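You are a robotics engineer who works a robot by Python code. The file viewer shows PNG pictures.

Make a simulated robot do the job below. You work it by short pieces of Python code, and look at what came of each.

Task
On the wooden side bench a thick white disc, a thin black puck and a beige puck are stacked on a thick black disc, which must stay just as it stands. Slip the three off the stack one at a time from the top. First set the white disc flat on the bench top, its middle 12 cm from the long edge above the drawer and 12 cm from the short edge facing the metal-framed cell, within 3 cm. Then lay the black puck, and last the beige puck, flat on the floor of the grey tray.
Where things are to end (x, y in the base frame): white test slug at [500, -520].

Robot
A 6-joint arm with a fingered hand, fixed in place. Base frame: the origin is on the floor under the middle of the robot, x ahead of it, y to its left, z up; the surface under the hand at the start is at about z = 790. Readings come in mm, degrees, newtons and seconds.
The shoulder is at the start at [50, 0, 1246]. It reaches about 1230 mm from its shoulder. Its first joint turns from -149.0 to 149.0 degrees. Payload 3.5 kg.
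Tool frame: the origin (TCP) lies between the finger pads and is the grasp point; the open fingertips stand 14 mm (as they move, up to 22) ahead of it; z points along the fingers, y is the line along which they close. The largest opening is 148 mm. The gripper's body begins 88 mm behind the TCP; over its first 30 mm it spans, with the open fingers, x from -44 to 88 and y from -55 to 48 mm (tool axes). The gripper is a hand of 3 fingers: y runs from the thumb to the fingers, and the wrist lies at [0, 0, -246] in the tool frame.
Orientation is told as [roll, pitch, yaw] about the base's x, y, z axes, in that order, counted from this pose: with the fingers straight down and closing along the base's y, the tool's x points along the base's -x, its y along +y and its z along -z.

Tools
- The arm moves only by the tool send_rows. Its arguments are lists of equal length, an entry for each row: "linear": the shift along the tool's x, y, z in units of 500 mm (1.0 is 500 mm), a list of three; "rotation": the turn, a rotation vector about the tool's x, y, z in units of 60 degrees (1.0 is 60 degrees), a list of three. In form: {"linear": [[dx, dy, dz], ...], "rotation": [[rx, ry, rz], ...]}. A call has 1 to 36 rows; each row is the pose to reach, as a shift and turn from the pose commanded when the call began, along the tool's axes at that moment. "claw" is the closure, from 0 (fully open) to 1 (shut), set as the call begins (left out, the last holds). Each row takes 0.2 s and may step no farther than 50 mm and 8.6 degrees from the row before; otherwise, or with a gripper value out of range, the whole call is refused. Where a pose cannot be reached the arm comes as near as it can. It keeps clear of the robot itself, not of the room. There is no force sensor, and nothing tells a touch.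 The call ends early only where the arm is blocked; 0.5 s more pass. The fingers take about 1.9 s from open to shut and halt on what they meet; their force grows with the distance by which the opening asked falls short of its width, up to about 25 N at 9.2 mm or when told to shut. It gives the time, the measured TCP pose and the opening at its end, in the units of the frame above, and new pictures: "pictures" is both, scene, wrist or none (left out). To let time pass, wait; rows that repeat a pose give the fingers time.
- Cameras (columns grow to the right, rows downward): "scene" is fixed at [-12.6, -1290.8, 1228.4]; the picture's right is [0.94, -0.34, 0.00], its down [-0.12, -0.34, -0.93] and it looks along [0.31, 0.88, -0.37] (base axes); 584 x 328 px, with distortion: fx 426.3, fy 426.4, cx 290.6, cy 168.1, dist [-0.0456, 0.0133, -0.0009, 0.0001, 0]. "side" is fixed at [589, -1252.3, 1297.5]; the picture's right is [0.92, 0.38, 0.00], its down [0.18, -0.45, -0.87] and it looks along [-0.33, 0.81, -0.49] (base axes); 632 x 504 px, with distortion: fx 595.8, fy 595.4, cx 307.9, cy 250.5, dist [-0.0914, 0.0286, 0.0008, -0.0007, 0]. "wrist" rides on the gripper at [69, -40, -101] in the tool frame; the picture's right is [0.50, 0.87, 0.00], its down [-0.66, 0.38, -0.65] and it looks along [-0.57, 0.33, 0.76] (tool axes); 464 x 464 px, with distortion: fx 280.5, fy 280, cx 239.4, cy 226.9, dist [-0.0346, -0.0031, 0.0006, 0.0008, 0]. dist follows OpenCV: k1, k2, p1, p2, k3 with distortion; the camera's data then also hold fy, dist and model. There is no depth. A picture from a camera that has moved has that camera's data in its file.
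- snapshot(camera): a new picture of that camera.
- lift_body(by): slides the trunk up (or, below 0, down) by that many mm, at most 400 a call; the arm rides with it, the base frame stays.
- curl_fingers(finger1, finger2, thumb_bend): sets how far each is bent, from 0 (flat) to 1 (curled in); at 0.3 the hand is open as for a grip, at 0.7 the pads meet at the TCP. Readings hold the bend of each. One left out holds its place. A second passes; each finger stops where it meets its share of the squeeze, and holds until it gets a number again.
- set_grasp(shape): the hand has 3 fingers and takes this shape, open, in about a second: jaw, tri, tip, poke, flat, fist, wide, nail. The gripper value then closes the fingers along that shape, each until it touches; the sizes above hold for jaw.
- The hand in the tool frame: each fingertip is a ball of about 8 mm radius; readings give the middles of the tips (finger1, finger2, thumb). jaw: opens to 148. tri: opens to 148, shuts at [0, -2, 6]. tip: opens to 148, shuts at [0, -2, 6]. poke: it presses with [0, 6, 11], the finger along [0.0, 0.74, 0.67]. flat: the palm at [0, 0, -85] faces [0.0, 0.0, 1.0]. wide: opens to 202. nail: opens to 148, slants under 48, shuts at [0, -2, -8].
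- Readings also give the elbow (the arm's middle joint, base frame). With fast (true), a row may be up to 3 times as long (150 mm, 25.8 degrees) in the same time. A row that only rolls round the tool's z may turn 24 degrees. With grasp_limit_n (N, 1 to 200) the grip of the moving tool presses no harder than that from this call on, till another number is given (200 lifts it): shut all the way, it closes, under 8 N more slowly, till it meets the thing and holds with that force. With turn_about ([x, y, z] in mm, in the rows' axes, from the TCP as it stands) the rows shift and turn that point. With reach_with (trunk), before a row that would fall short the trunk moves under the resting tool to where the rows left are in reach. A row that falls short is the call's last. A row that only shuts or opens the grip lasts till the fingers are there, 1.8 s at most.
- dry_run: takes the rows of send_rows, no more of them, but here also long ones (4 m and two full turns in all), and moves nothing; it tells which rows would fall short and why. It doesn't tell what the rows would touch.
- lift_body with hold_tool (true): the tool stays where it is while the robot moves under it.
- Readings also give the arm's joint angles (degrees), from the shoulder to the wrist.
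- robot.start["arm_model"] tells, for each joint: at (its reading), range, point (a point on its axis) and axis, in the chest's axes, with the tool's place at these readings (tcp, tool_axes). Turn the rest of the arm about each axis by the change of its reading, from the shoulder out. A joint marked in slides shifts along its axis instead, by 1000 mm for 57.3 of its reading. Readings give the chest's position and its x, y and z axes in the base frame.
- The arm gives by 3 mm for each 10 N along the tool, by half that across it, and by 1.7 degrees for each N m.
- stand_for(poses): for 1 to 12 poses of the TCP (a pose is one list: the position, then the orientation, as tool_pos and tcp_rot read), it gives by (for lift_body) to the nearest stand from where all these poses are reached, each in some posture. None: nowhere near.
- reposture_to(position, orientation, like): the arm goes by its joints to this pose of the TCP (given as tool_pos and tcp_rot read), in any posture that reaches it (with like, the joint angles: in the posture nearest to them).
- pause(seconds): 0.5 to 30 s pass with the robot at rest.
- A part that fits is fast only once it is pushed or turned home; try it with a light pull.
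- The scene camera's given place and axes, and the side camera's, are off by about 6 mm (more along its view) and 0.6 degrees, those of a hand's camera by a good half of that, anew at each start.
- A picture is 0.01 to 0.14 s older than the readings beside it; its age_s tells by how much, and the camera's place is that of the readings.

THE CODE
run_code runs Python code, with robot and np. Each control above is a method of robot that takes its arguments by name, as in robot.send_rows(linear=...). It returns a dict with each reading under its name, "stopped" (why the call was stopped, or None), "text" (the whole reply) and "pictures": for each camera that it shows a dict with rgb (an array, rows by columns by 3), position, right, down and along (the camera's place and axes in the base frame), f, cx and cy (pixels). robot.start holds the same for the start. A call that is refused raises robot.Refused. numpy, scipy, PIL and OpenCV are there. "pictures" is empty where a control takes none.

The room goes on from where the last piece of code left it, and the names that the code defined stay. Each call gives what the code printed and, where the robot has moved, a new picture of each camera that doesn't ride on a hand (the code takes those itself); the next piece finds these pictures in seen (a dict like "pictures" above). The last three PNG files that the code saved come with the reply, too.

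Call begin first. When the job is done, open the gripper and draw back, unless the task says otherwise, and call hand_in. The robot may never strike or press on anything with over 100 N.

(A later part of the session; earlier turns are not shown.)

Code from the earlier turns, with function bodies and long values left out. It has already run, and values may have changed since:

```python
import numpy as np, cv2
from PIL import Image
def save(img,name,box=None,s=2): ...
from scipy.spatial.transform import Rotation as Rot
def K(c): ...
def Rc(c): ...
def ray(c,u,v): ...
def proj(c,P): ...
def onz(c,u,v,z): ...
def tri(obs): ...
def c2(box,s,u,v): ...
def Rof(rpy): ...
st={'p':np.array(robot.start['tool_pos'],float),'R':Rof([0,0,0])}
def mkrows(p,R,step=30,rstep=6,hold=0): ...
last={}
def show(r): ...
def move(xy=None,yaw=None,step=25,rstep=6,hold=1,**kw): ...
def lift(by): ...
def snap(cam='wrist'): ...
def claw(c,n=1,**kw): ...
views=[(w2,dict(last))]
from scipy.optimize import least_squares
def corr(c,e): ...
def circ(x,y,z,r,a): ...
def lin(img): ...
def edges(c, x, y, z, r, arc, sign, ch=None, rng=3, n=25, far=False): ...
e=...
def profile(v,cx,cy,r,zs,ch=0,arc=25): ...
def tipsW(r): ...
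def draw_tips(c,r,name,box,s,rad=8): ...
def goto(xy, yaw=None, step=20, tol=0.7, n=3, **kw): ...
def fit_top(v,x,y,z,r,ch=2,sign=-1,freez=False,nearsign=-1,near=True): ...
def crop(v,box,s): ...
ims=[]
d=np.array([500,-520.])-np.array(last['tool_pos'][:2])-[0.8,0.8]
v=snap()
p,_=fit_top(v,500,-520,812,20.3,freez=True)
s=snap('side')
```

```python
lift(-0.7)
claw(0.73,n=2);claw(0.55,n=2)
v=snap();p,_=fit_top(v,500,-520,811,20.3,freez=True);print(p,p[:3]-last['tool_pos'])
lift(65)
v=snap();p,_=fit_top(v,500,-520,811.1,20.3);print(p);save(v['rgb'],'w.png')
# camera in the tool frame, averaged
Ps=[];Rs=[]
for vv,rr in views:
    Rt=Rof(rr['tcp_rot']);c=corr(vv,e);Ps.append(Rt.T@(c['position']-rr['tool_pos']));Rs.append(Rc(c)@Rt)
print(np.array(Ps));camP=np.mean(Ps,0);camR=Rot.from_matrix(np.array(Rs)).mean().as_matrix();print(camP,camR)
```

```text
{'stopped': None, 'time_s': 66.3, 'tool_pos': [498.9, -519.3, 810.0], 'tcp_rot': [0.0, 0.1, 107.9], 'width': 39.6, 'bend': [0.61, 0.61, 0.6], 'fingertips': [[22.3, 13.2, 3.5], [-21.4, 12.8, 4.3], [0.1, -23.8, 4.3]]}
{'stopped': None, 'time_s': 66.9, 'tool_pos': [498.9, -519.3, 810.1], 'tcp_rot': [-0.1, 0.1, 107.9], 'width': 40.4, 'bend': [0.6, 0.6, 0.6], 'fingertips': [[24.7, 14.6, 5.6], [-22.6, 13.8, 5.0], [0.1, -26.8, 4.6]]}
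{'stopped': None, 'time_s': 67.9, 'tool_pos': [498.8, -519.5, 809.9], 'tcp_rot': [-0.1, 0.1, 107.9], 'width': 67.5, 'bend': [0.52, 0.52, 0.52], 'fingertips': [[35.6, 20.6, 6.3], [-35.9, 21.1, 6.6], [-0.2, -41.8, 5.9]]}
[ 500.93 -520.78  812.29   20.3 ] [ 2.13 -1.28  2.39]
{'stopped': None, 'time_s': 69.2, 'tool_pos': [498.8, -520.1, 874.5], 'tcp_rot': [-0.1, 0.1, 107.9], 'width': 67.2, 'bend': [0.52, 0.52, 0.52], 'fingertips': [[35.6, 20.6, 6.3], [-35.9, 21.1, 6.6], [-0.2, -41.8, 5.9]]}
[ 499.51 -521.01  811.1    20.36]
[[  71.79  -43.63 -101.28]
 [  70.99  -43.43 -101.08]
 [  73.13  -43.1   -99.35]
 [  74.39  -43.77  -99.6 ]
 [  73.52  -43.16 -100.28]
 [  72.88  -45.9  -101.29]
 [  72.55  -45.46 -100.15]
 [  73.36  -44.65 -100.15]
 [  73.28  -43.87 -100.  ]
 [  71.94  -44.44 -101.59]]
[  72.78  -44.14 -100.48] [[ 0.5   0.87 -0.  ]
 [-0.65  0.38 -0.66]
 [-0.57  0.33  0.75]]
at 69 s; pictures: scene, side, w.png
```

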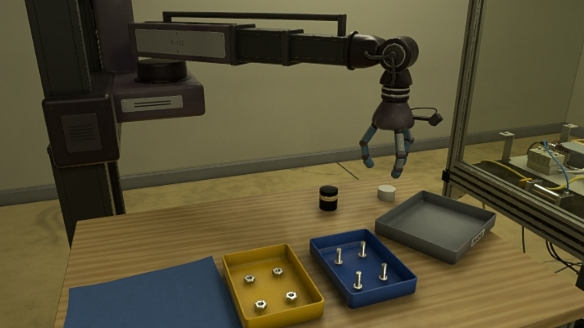

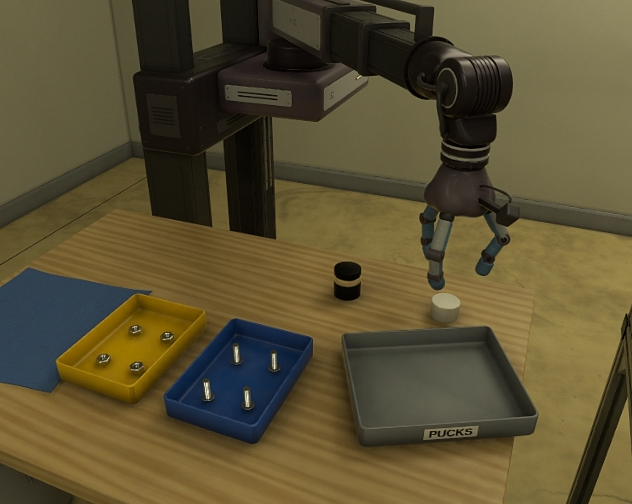

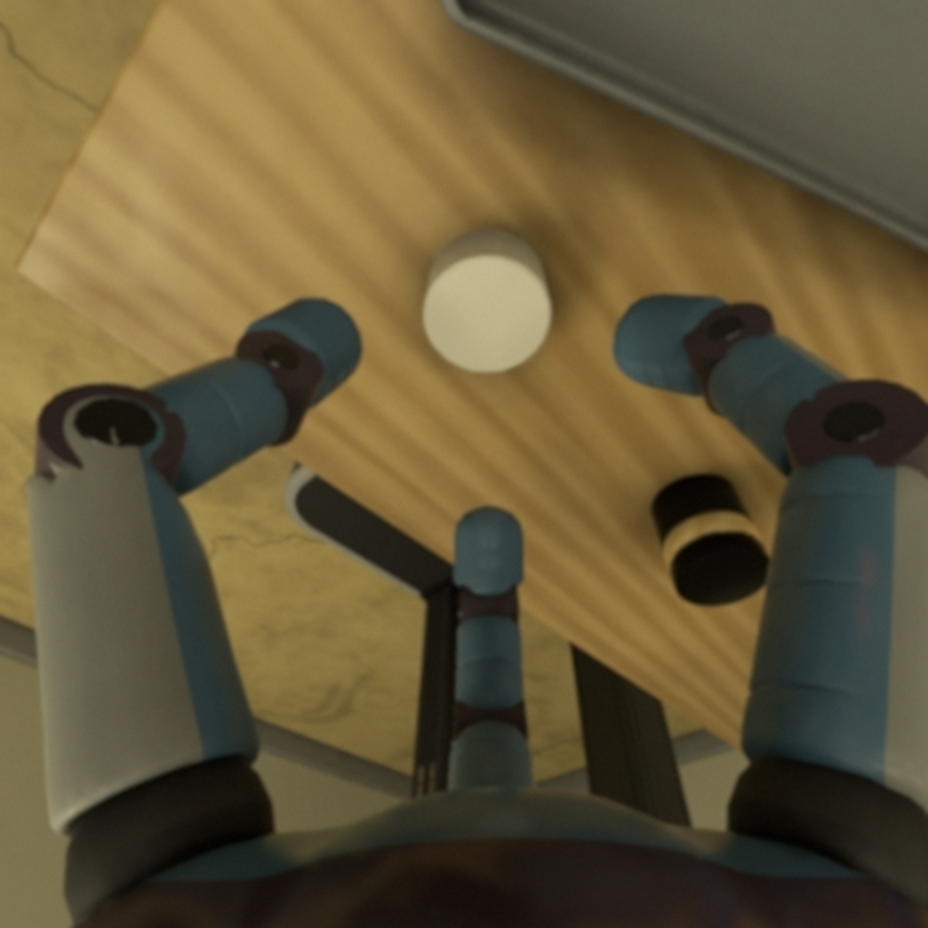

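```python
print('corner',onz(corr(v,e),8.3,135.3,786.5))
def wcam(v):
    Rt=Rof(last['tcp_rot']);c=dict(v);c['position']=np.array(last['tool_pos'])+Rt@camP;c['right'],c['down'],c['along']=camR@Rt.T;return c
def fit_puck(v,x,y,zt,h,sfar,snear,ch=0,r=20):
    c=wcam(v);p=np.array([x,y,r],float)
    for it in range(3):
        rg=6 if it==0 else 2.5
        E1=edges(c,p[0],p[1],zt,p[2],85,sfar,ch,rng=rg,far=True);E2=edges(c,p[0],p[1],zt-h,p[2],55,snear,ch,rng=min(rg,4),n=15)
        def f(u):
            o=[]
            for E,z in((E1,zt),(E2,zt-h)):
                a=np.array([t[0] for t in E]);q=np.array([t[1] for t in E]);n=np.array([t[2] for t in E])
                o+=list(((proj(c,circ(u[0],u[1],z,u[2],a))-q)*n).sum(1))
            return np.array(o)
        s=least_squares(f,p,loss='soft_l1',f_scale=.5);p=s.x
    print('puck',p,'res',round(np.std(s.fun),2),len(s.fun),'offset',p[:2]-last['tool_pos'][:2]);return p[:2]-last['tool_pos'][:2]
goto([351,-519.5],step=20,tol=1.5,n=1)
lift(856-last['tool_pos'][2])
v=snap();off=fit_puck(v,351,-519.5,831.5,10,1,1);save(v['rgb'],'w.png',(150,90,350,290),4)
```

```text
corner [ 616.32 -403.08  786.5 ]
{'stopped': None, 'time_s': 71.2, 'tool_pos': [350.5, -519.1, 874.1], 'tcp_rot': [-0.2, 0.1, 107.9], 'width': 67.6, 'bend': [0.52, 0.52, 0.52], 'fingertips': [[35.6, 20.6, 6.3], [-35.9, 21.1, 6.6], [-0.2, -41.8, 5.9]]}
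{'stopped': None, 'time_s': 72.1, 'tool_pos': [350.7, -520.8, 857.4], 'tcp_rot': [-0.1, 0.1, 107.9], 'width': 67.6, 'bend': [0.52, 0.52, 0.52], 'fingertips': [[35.6, 20.6, 6.3], [-35.9, 21.1, 6.6], [-0.2, -41.8, 5.9]]}
puck [ 349.61 -522.07   19.7 ] res 0.14 40 offset [-1.09 -1.27]
at 72 s; pictures: scene, side, w.png
```

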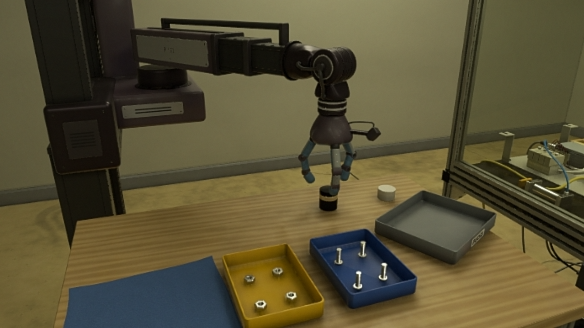

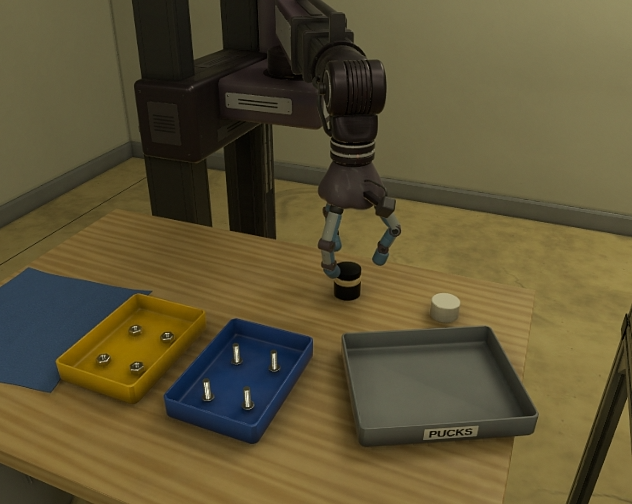

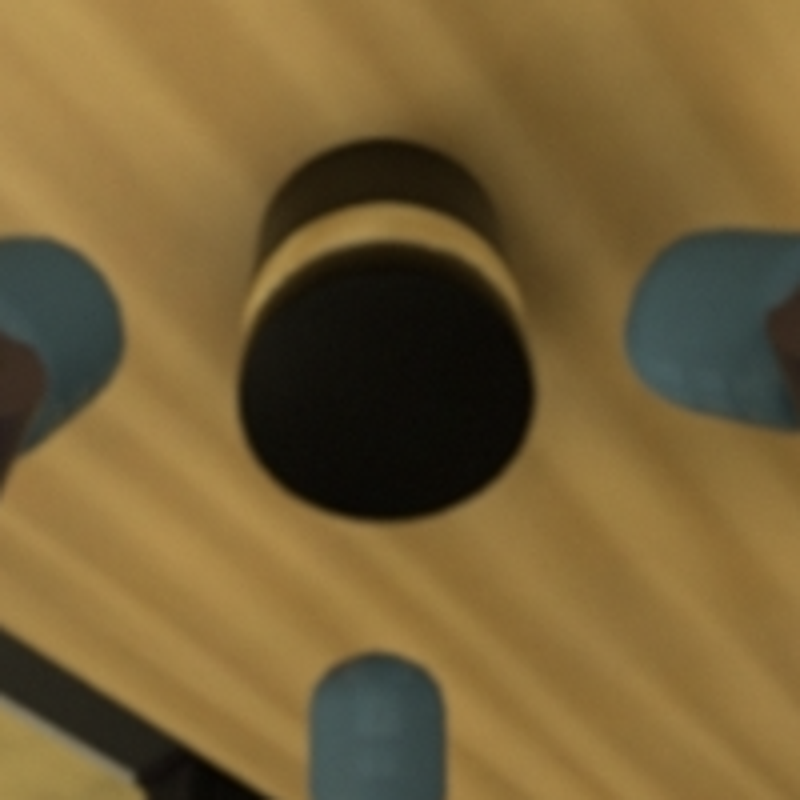

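```python
move(st['p'][:2]+off*0.8,hold=2)
lift(838-(last['chest position'][2]-245.4+last['tool_pos'][2])/2);print(last['chest position'],st['p'])
v=snap();off=fit_puck(v,351,-519.5,831.5,10,1,1)
claw(0.66,n=2)
v=snap();save(v['rgb'],'w.png',(150,110,350,310),4)
s=snap('side');save(s['rgb'],'s1.png',(310,235,390,315),11)
s=snap('scene');save(s['rgb'],'s2.png',(300,165,360,220),14)
```

```text
{'stopped': None, 'time_s': 72.7, 'tool_pos': [350.9, -519.1, 856.7], 'tcp_rot': [-0.1, 0.1, 107.9], 'width': 67.6, 'bend': [0.52, 0.52, 0.52], 'fingertips': [[35.6, 20.6, 6.3], [-35.9, 21.1, 6.6], [-0.2, -41.8, 5.9]]}
{'stopped': None, 'time_s': 73.7, 'tool_pos': [349.4, -520.2, 839.9], 'tcp_rot': [-0.1, 0.1, 107.9], 'width': 67.6, 'bend': [0.52, 0.52, 0.52], 'fingertips': [[35.6, 20.6, 6.3], [-35.9, 21.1, 6.6], [-0.2, -41.8, 5.9]]}
[-0.4, 0.1, 1084.6] [ 350.74 -520.91  837.7 ]
puck [ 348.04 -519.9    19.96] res 0.17 40 offset [-1.36  0.3 ]
{'stopped': None, 'time_s': 74.9, 'tool_pos': [349.5, -520.2, 839.9], 'tcp_rot': [-0.1, 0.1, 107.9], 'width': 51.2, 'bend': [0.57, 0.57, 0.56], 'fingertips': [[28.7, 16.4, 6.0], [-28.7, 17.4, 5.7], [0.2, -33.0, 5.6]]}
at 75 s; pictures: scene, side, w.png, s1.png, s2.png
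```

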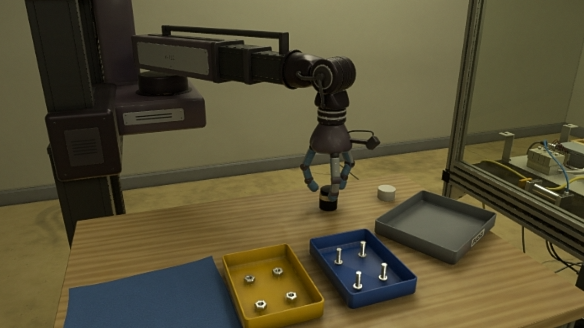

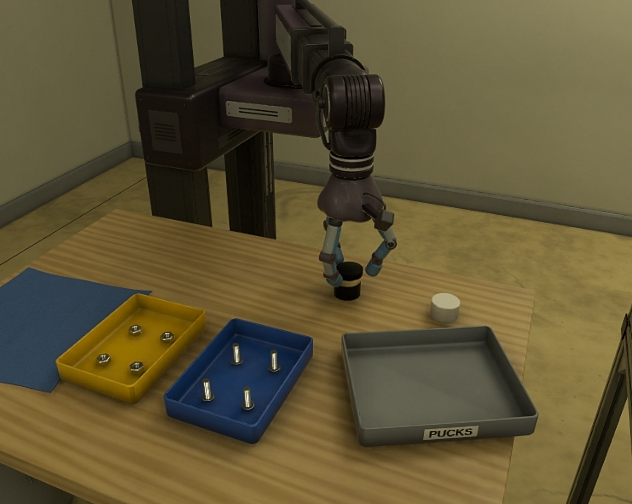

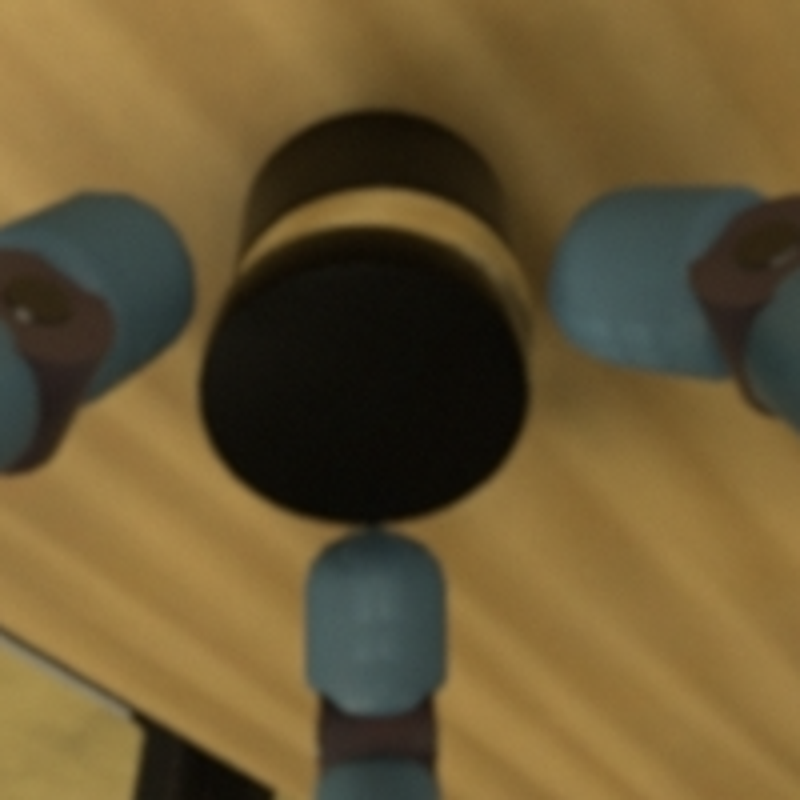

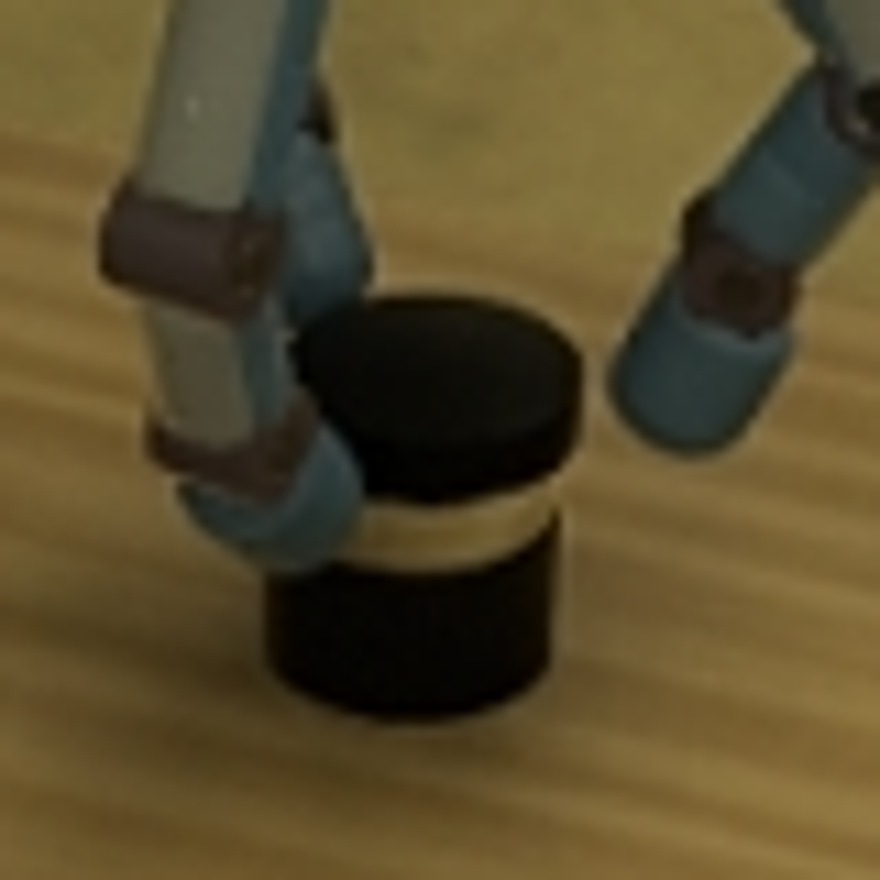

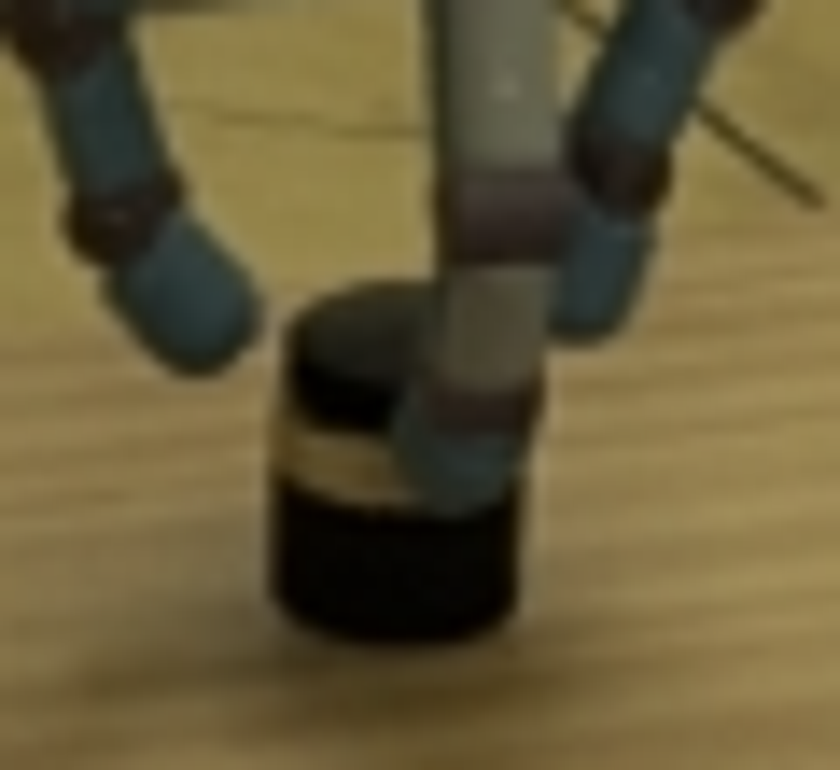

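```python
def fit_ring(v,x,y,z,sign,ch=0,r=20,arc=70):
    c=wcam(v);p=np.array([x,y],float)
    for it in range(3):
        E=edges(c,p[0],p[1],z,r,arc,sign,ch,rng=4 if it==0 else 2.5)
        a=np.array([t[0] for t in E]);q=np.array([t[1] for t in E]);n=np.array([t[2] for t in E])
        s=least_squares(lambda u:((proj(c,circ(u[0],u[1],z,r,a))-q)*n).sum(1),p,loss='soft_l1',f_scale=.5);p=s.x
    print('ring',z,p,'res',round(np.std(s.fun),2),'offset',p-last['tool_pos'][:2]);return p-last['tool_pos'][:2]
fit_ring(v,349,-520,811.5,-1,r=20.3);fit_ring(v,349,-520,786.7,1,r=19.7)
move(st['p'][:2]+[-0.9,-0.3],hold=2)
lift(-2.5);print(last['chest position'])
v=snap();save(v['rgb'],'w.png',(150,110,350,310),4)
fit_ring(v,349,-520,811.5,-1,r=20.3);fit_ring(v,349,-520,786.7,1,r=19.7);fit_puck(v,351,-519.5,831.5,10,1,1)
s=snap('side');save(s['rgb'],'s1.png',(310,235,390,315),11)
```

```text
ring 811.5 [ 348.55 -520.25] res 0.17 offset [-0.95 -0.05]
ring 786.7 [ 348.98 -520.44] res 0.39 offset [-0.52 -0.24]
{'stopped': None, 'time_s': 75.6, 'tool_pos': [349.6, -520.4, 839.4], 'tcp_rot': [-0.1, 0.1, 107.9], 'width': 51.4, 'bend': [0.56, 0.56, 0.56], 'fingertips': [[30.1, 16.8, 6.8], [-28.7, 17.4, 5.7], [0.2, -33.0, 5.6]]}
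{'stopped': None, 'time_s': 76.3, 'tool_pos': [349.9, -520.8, 836.2], 'tcp_rot': [-0.1, 0.1, 107.9], 'width': 51.4, 'bend': [0.56, 0.56, 0.56], 'fingertips': [[30.1, 16.8, 6.8], [-28.7, 17.4, 5.7], [0.2, -33.0, 5.6]]}
[0.5, -1.2, 1081.8]
ring 811.5 [ 350.63 -520.39] res 0.13 offset [0.73 0.41]
ring 786.7 [ 350.98 -520.61] res 0.3 offset [1.08 0.19]
puck [ 352.72 -519.54   19.76] res 0.21 40 offset [2.82 1.26]
at 76 s; pictures: scene, side, w.png, s1.png
```

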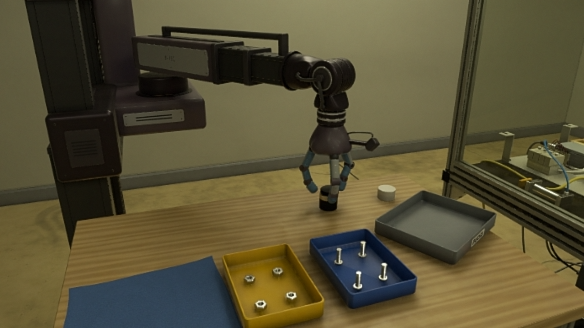

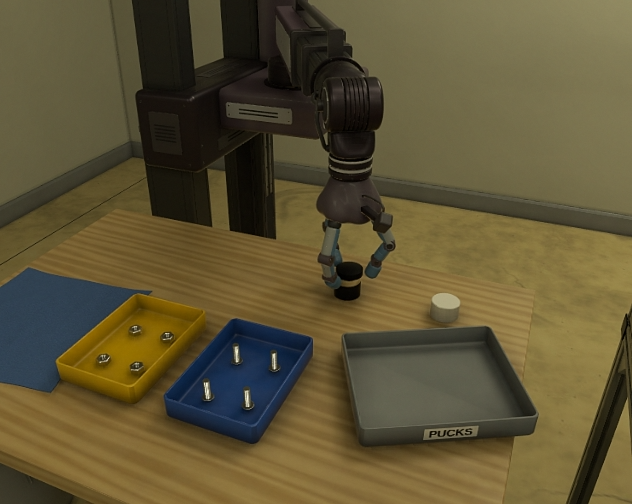

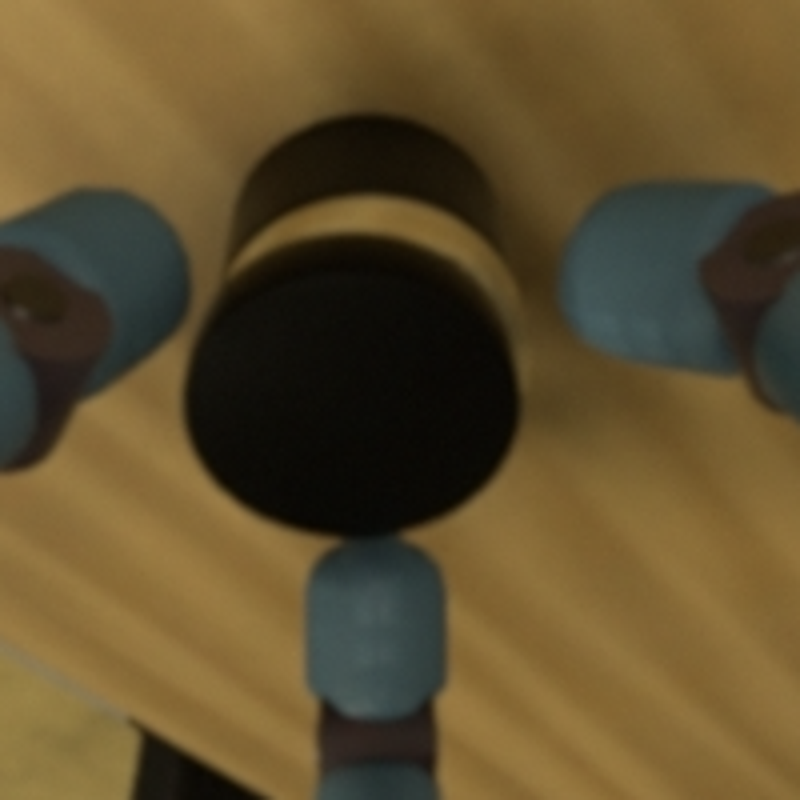

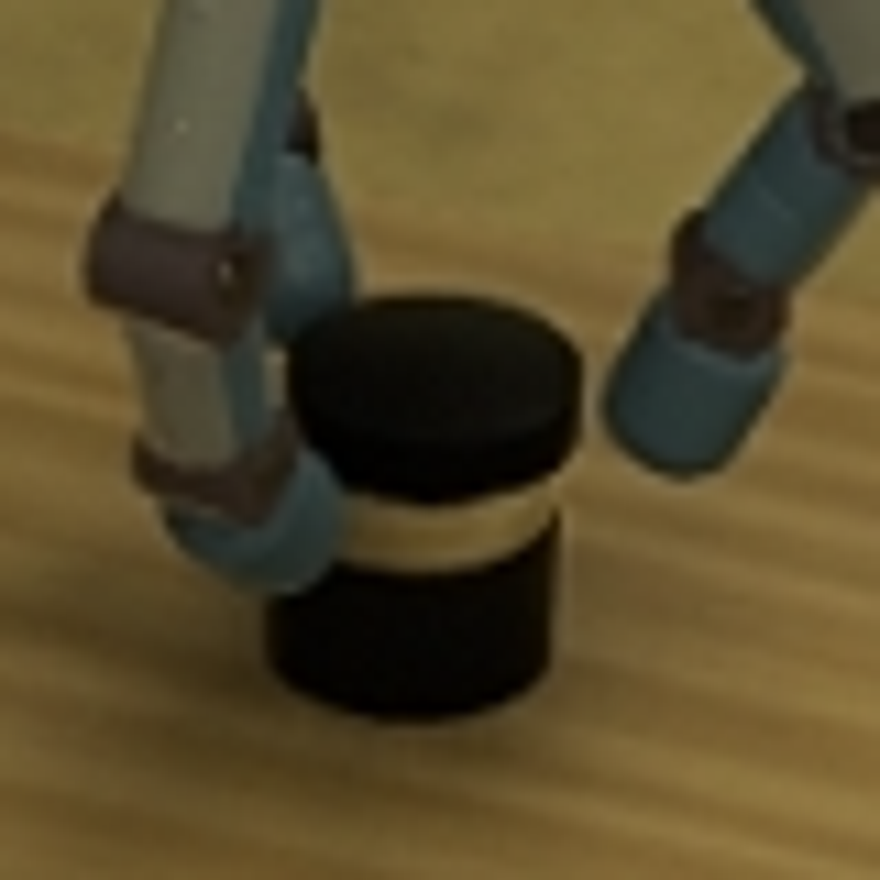

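```python
ims=[]
claw(0.70,n=3,grasp_limit_n=4);v=snap();ims.append(crop(v,(170,125,320,285),4))
claw(0.735,n=3);v=snap();ims.append(crop(v,(170,125,320,285),4))
Image.fromarray(np.hstack(ims)).save('w.png')
s=snap('side');save(s['rgb'],'s1.png',(310,235,390,315),11)
```

```text
{'stopped': None, 'time_s': 77.4, 'tool_pos': [349.9, -520.8, 836.2], 'tcp_rot': [-0.1, 0.1, 107.9], 'width': 42.4, 'bend': [0.58, 0.58, 0.59], 'fingertips': [[26.1, 15.3, 6.0], [-25.6, 15.1, 5.7], [0.3, -29.5, 5.7]]}
{'stopped': None, 'time_s': 78.7, 'tool_pos': [349.9, -520.8, 836.2], 'tcp_rot': [-0.1, 0.1, 107.9], 'width': 39.6, 'bend': [0.6, 0.6, 0.59], 'fingertips': [[23.8, 12.7, 5.2], [-22.9, 12.9, 4.8], [-0.4, -27.2, 5.8]]}
at 79 s; pictures: scene, side, w.png, s1.png
```

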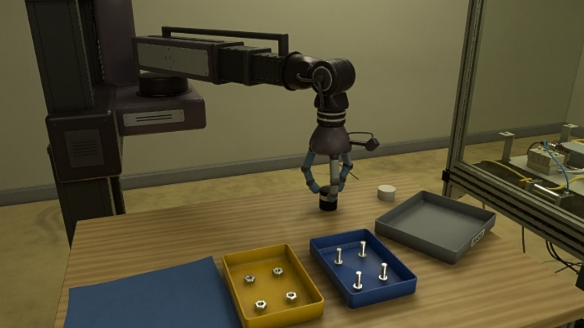

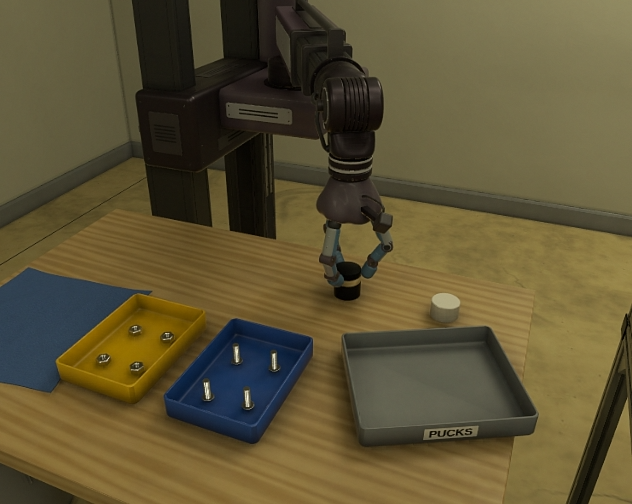

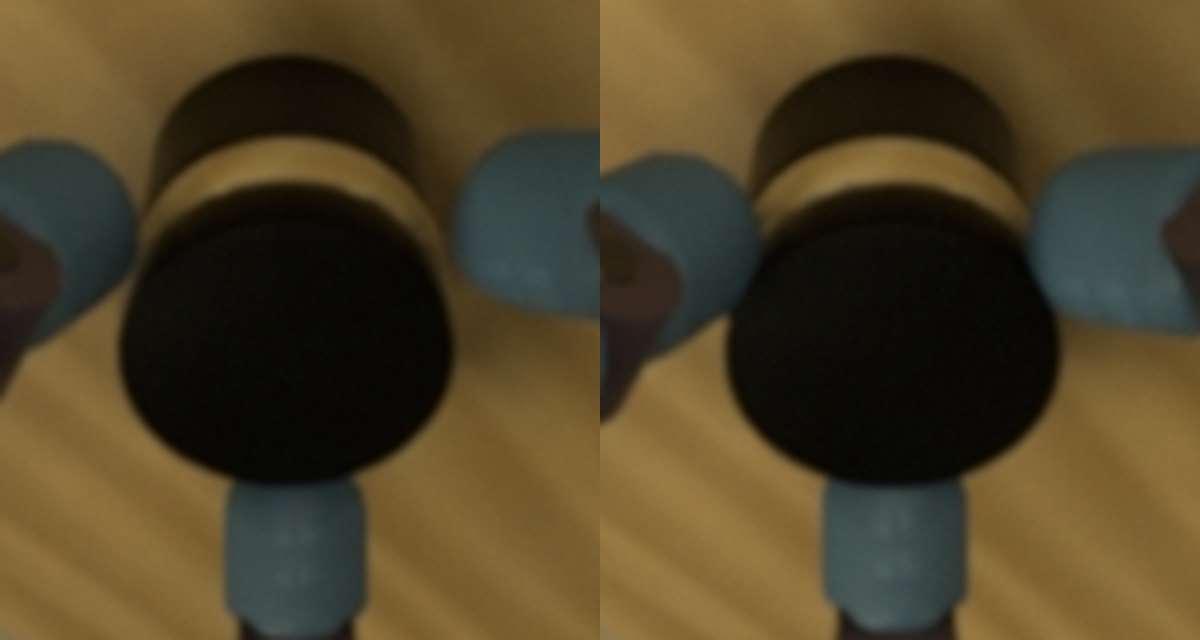

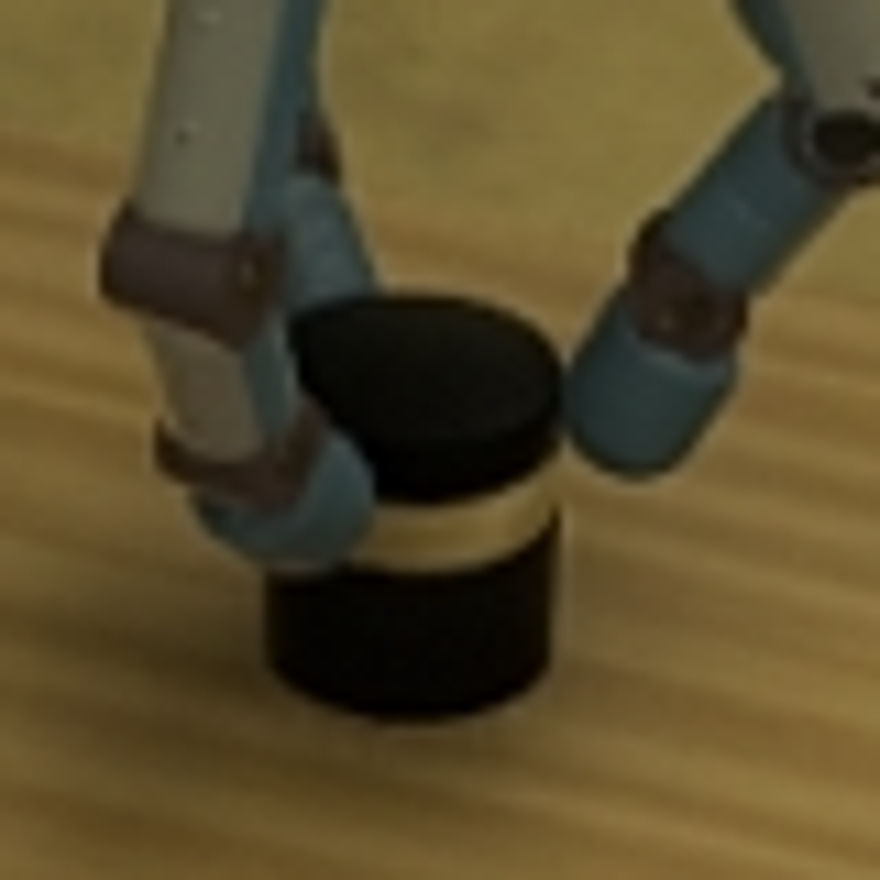

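```python
ims=[]
lift(2.5);v=snap();ims.append(crop(v,(170,115,320,285),4))
claw(0.77,n=3,grasp_limit_n=200);v=snap();ims.append(crop(v,(170,115,320,285),4))
lift(5);v=snap();ims.append(crop(v,(170,115,320,285),4))
Image.fromarray(np.hstack(ims)).save('w.png')
s=snap('side');save(s['rgb'],'s1.png',(310,235,390,315),11)
```

```text
{'stopped': None, 'time_s': 79.7, 'tool_pos': [348.7, -520.6, 838.6], 'tcp_rot': [-0.1, 0.1, 107.9], 'width': 37.9, 'bend': [0.59, 0.59, 0.6], 'fingertips': [[24.1, 14.2, 6.2], [-23.7, 13.8, 5.7], [0.0, -28.2, 6.1]]}
{'stopped': None, 'time_s': 80.7, 'tool_pos': [348.7, -520.6, 838.6], 'tcp_rot': [-0.1, 0.1, 107.9], 'width': 38.7, 'bend': [0.61, 0.61, 0.6], 'fingertips': [[22.1, 13.1, 4.8], [-22.8, 12.7, 5.7], [0.0, -26.1, 4.7]]}
{'stopped': None, 'time_s': 81.4, 'tool_pos': [349.2, -520.2, 845.4], 'tcp_rot': [-0.1, 0.1, 107.9], 'width': 38.7, 'bend': [0.61, 0.61, 0.6], 'fingertips': [[22.1, 13.1, 4.8], [-22.8, 12.7, 5.7], [0.0, -26.1, 4.7]]}
at 81 s; pictures: scene, side, w.png, s1.png
```

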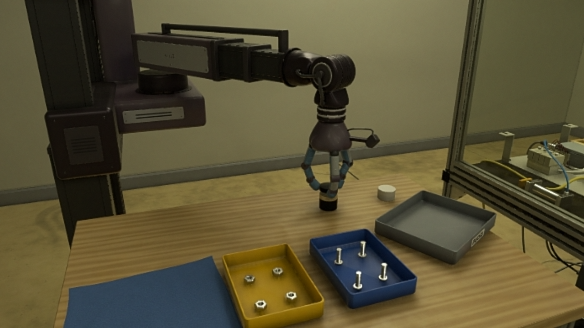

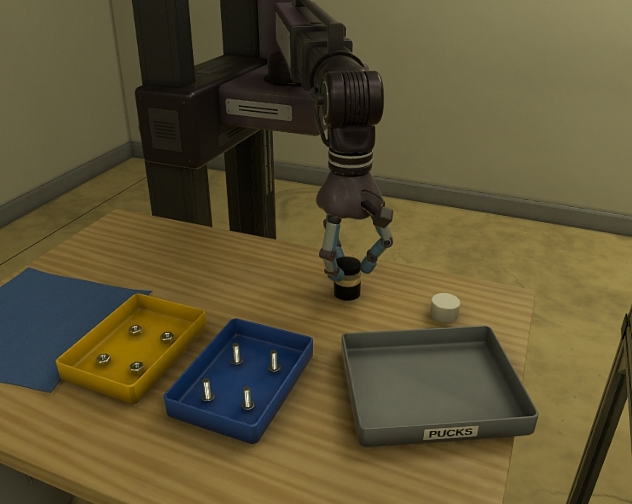

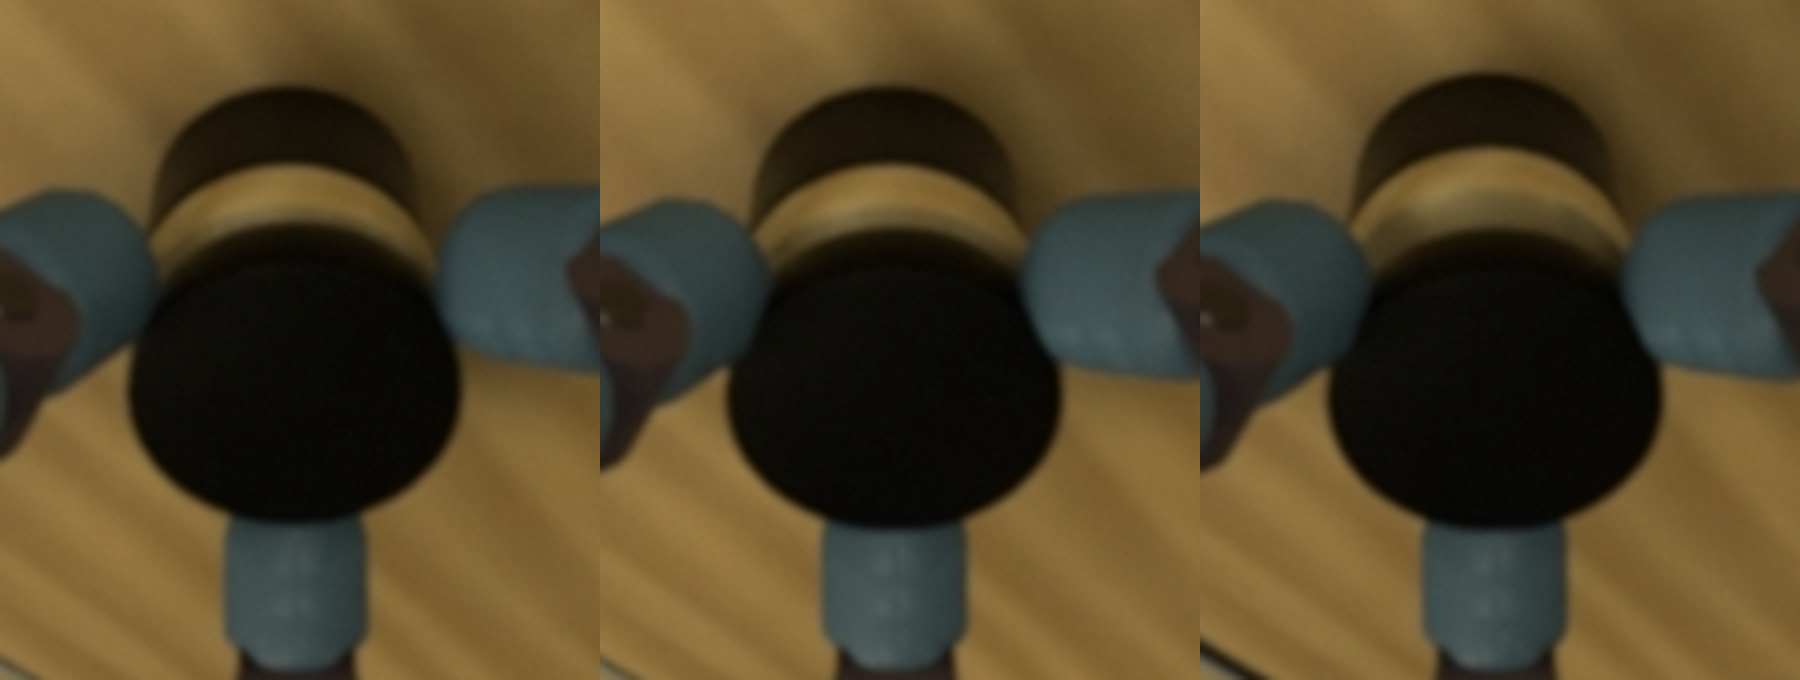

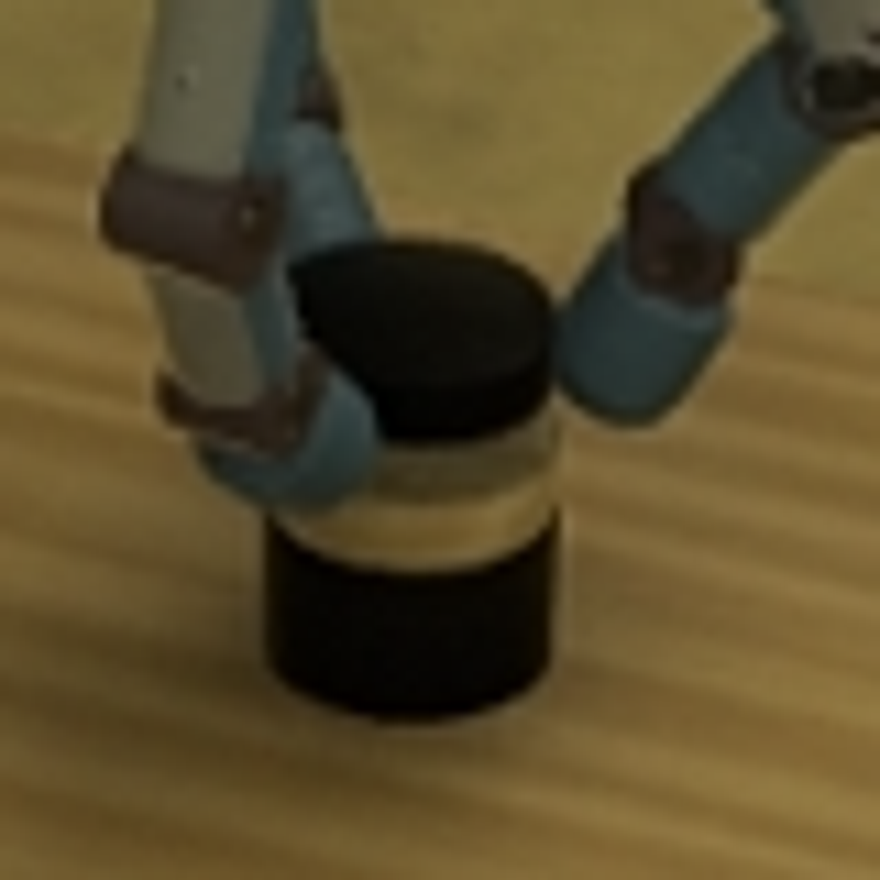

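```python
ims=[]
lift(12);v=snap();ims.append(crop(v,(170,115,320,285),4))
vs=[]
for xy in ([400,-590],[480,-650],[548,-680]):
    move(st['p'][:2]+np.array(xy)-last['tool_pos'][:2],step=7,hold=1)
    v=snap();vs.append(wcam(v))
    if last['width']<36: print('LOST');break
ims.append(crop(v,(170,115,320,285),4))
Image.fromarray(np.hstack(ims)).save('w0.png')
save(vs[1]['rgb'],'w1.png');save(vs[-1]['rgb'],'w2.png')
```

```text
{'stopped': None, 'time_s': 82.2, 'tool_pos': [349.5, -520.7, 856.5], 'tcp_rot': [-0.1, 0.1, 107.9], 'width': 38.7, 'bend': [0.61, 0.61, 0.6], 'fingertips': [[22.1, 13.1, 4.8], [-22.8, 12.7, 5.7], [0.0, -26.1, 4.7]]}
{'stopped': None, 'time_s': 85.2, 'tool_pos': [400.7, -589.8, 857.5], 'tcp_rot': [-0.1, 0.0, 107.9], 'width': 38.0, 'bend': [0.61, 0.61, 0.6], 'fingertips': [[22.1, 13.1, 4.8], [-22.5, 13.1, 5.4], [-0.2, -25.2, 4.3]]}
{'stopped': None, 'time_s': 88.7, 'tool_pos': [478.0, -650.7, 856.7], 'tcp_rot': [0.0, 0.0, 107.9], 'width': 38.0, 'bend': [0.61, 0.6, 0.6], 'fingertips': [[21.7, 13.7, 4.7], [-22.3, 14.0, 5.0], [-0.2, -25.2, 4.3]]}
{'stopped': None, 'time_s': 91.4, 'tool_pos': [549.4, -679.2, 856.9], 'tcp_rot': [-0.1, 0.1, 107.9], 'width': 38.0, 'bend': [0.61, 0.6, 0.6], 'fingertips': [[21.7, 13.7, 4.7], [-22.3, 14.0, 5.0], [-0.2, -25.2, 4.3]]}
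at 91 s; pictures: scene, side, w0.png, w1.png, w2.png
```

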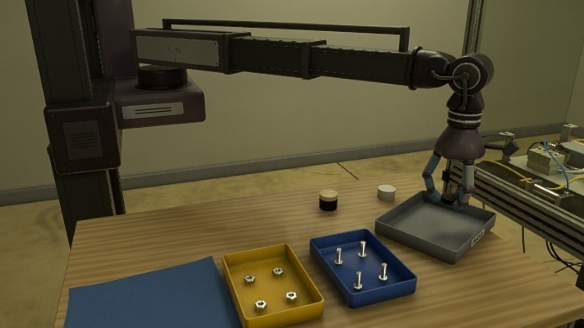

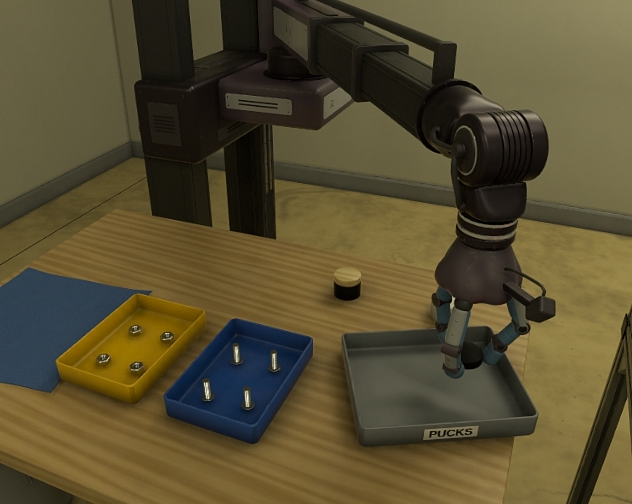

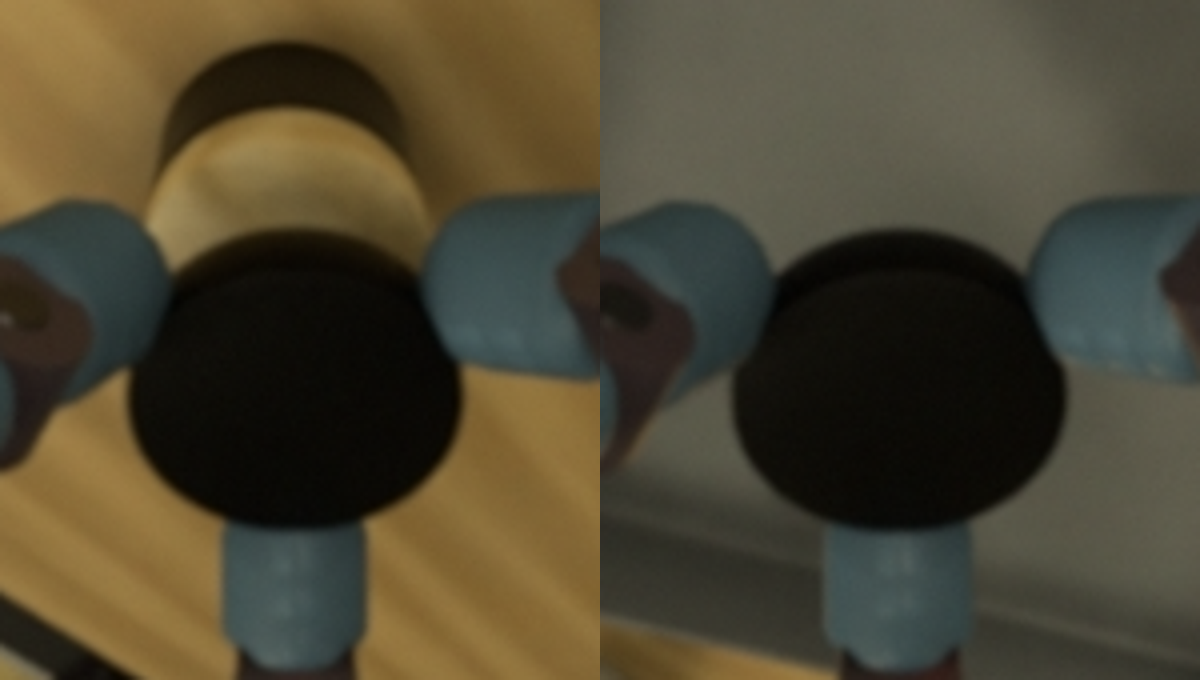

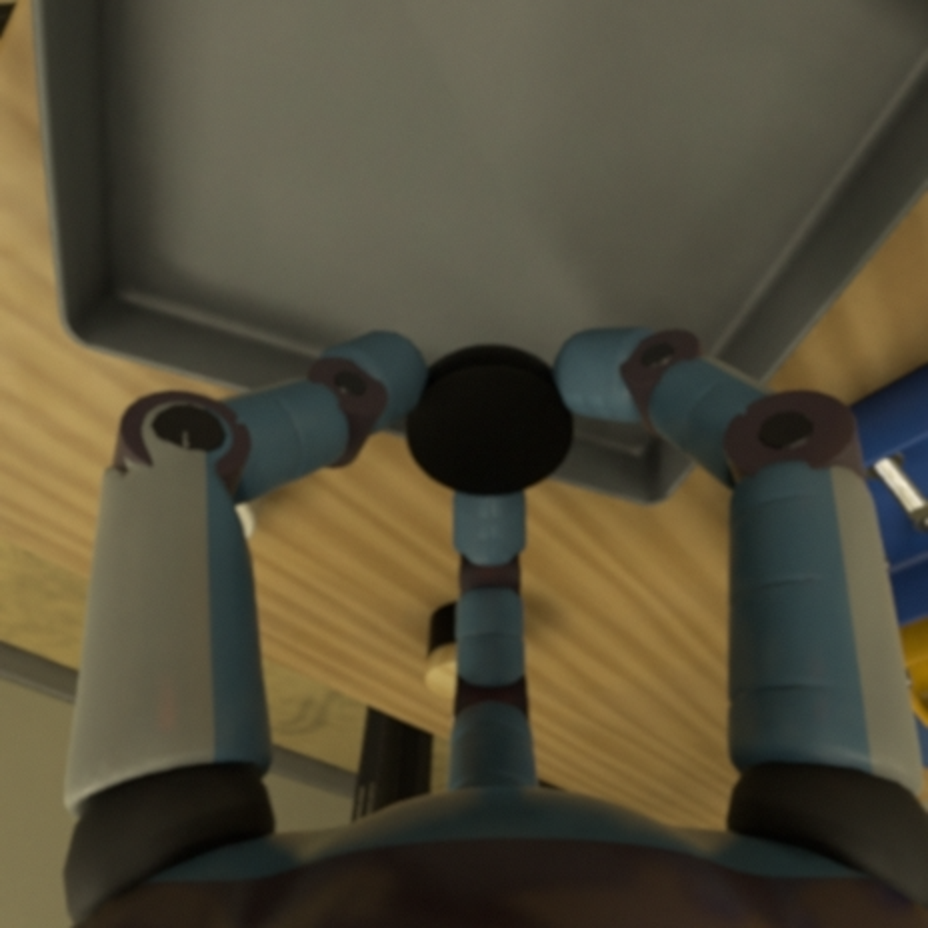

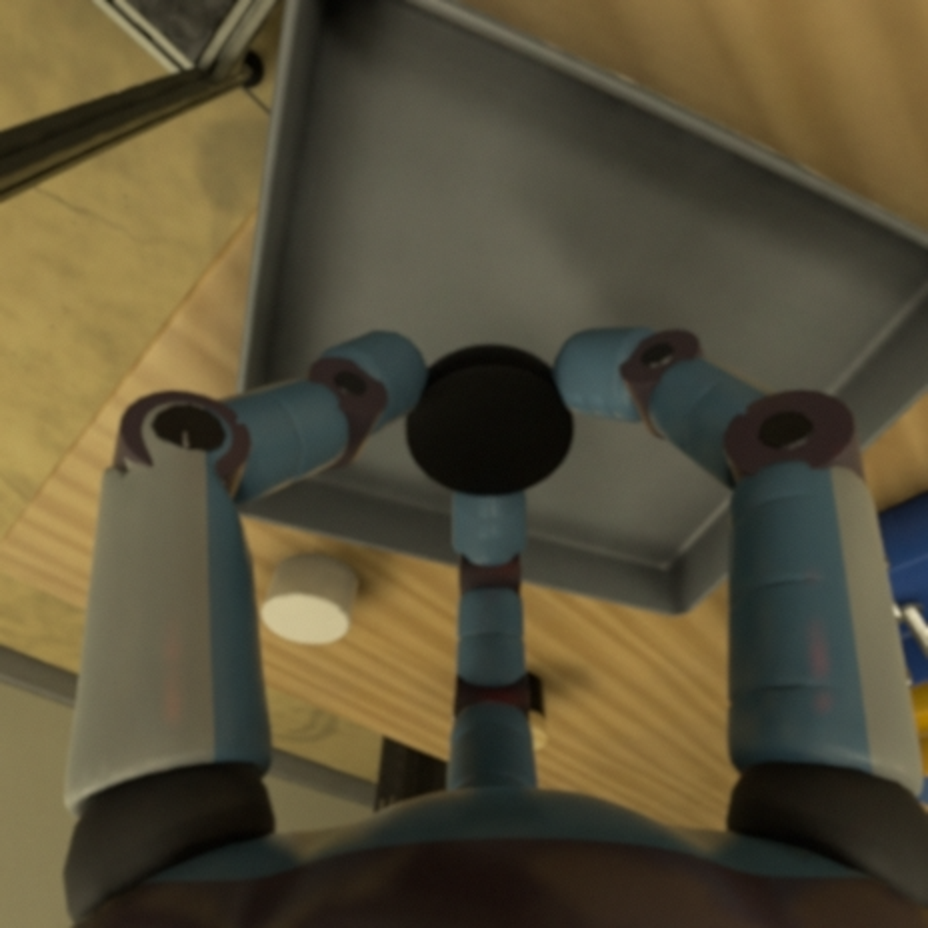

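```python
a,b=vs[1],vs[2]
h=lambda u,v:((u+.5)/2-.5,(v+.5)/2-.5)
print('rim',tri([(a,*h(658,502)),(b,*h(680,613))]),'floor',tri([(a,*h(637,450)),(b,*h(668,567))]))
for z in (815,820):
    print(z,[onz(b,*h(*p),z)[:2] for p in [(680,613),(245,513),(247,390),(290,0),(430,0),(925,240),(925,390)]])
    print(z,[onz(a,*h(*p),z)[:2] for p in [(658,502),(72,335),(35,0),(925,192)]])
```

```text
rim (array([ 388.17, -654.73,  813.31]), [0.7, 0.7]) floor (array([ 398.92, -658.22,  795.42]), [0.5, 0.5])
815 [array([ 391.19, -655.06]), array([ 559.08, -567.36]), array([ 589.45, -616.25]), array([ 637.46, -704.84]), array([ 618.23, -725.5 ]), array([ 499.21, -786.28]), array([ 448.33, -772.83])]
815 [array([ 389.65, -655.96]), array([ 563.64, -566.7 ]), array([ 602.75, -638.7 ]), array([ 440.63, -761.15])]
820 [array([ 398.98, -657.85]), array([ 560.99, -573.23]), array([ 590.29, -620.41]), array([ 636.62, -705.89]), array([ 618.07, -725.83]), array([ 503.22, -784.47]), array([ 454.13, -771.49])]
820 [array([ 395.02, -657.73]), array([ 562.9 , -571.61]), array([ 600.63, -641.09]), array([ 444.21, -759.23])]
at 91 s; pictures: none, as the robot has not moved
```

```python
move(st['p'][:2]+np.array([546,-685.5])-last['tool_pos'][:2],step=5,hold=1)
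lift(-30);lift(-13)
ims=[];log=[]
def rec():
    v=snap();s=snap('side');log.append((st['p'][2],v,s,dict(last)));print('cmd',round(st['p'][2],1),'chest',last['chest position'][2]);ims.append(crop(s,(425,350,515,420),6))
rec()
lift(-3);rec()
lift(-2);rec()
Image.fromarray(np.hstack(ims)).save('s1.png');save(log[-1][1]['rgb'],'w.png')
```

```text
{'stopped': None, 'time_s': 92.2, 'tool_pos': [545.7, -686.5, 856.1], 'tcp_rot': [-0.1, 0.1, 107.9], 'width': 38.0, 'bend': [0.61, 0.6, 0.6], 'fingertips': [[22.1, 12.6, 5.5], [-22.3, 14.0, 5.0], [-0.2, -25.2, 4.3]]}
{'stopped': None, 'time_s': 93.2, 'tool_pos': [546.7, -686.3, 824.9], 'tcp_rot': [-0.1, 0.1, 107.9], 'width': 38.0, 'bend': [0.61, 0.6, 0.6], 'fingertips': [[22.1, 12.6, 5.5], [-22.3, 14.0, 5.0], [-0.2, -25.2, 4.3]]}
{'stopped': None, 'time_s': 94.0, 'tool_pos': [545.0, -685.4, 813.5], 'tcp_rot': [-0.1, 0.1, 107.9], 'width': 38.5, 'bend': [0.61, 0.6, 0.6], 'fingertips': [[22.3, 13.6, 5.5], [-23.1, 13.3, 4.6], [-0.2, -25.2, 4.3]]}
cmd 811.7 chest 1057.5
{'stopped': None, 'time_s': 94.7, 'tool_pos': [545.6, -686.3, 809.7], 'tcp_rot': [-0.1, 0.1, 107.9], 'width': 38.1, 'bend': [0.61, 0.6, 0.6], 'fingertips': [[22.3, 13.6, 5.5], [-22.0, 13.6, 4.4], [-0.2, -25.2, 4.3]]}
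cmd 808.7 chest 1054.9
{'stopped': None, 'time_s': 95.4, 'tool_pos': [544.3, -686.5, 807.7], 'tcp_rot': [-0.1, 0.1, 107.9], 'width': 38.3, 'bend': [0.61, 0.6, 0.6], 'fingertips': [[22.7, 12.7, 4.8], [-22.0, 13.6, 4.4], [-0.2, -25.2, 4.3]]}
cmd 806.7 chest 1054.0
at 95 s; pictures: scene, side, s1.png, w.png
```

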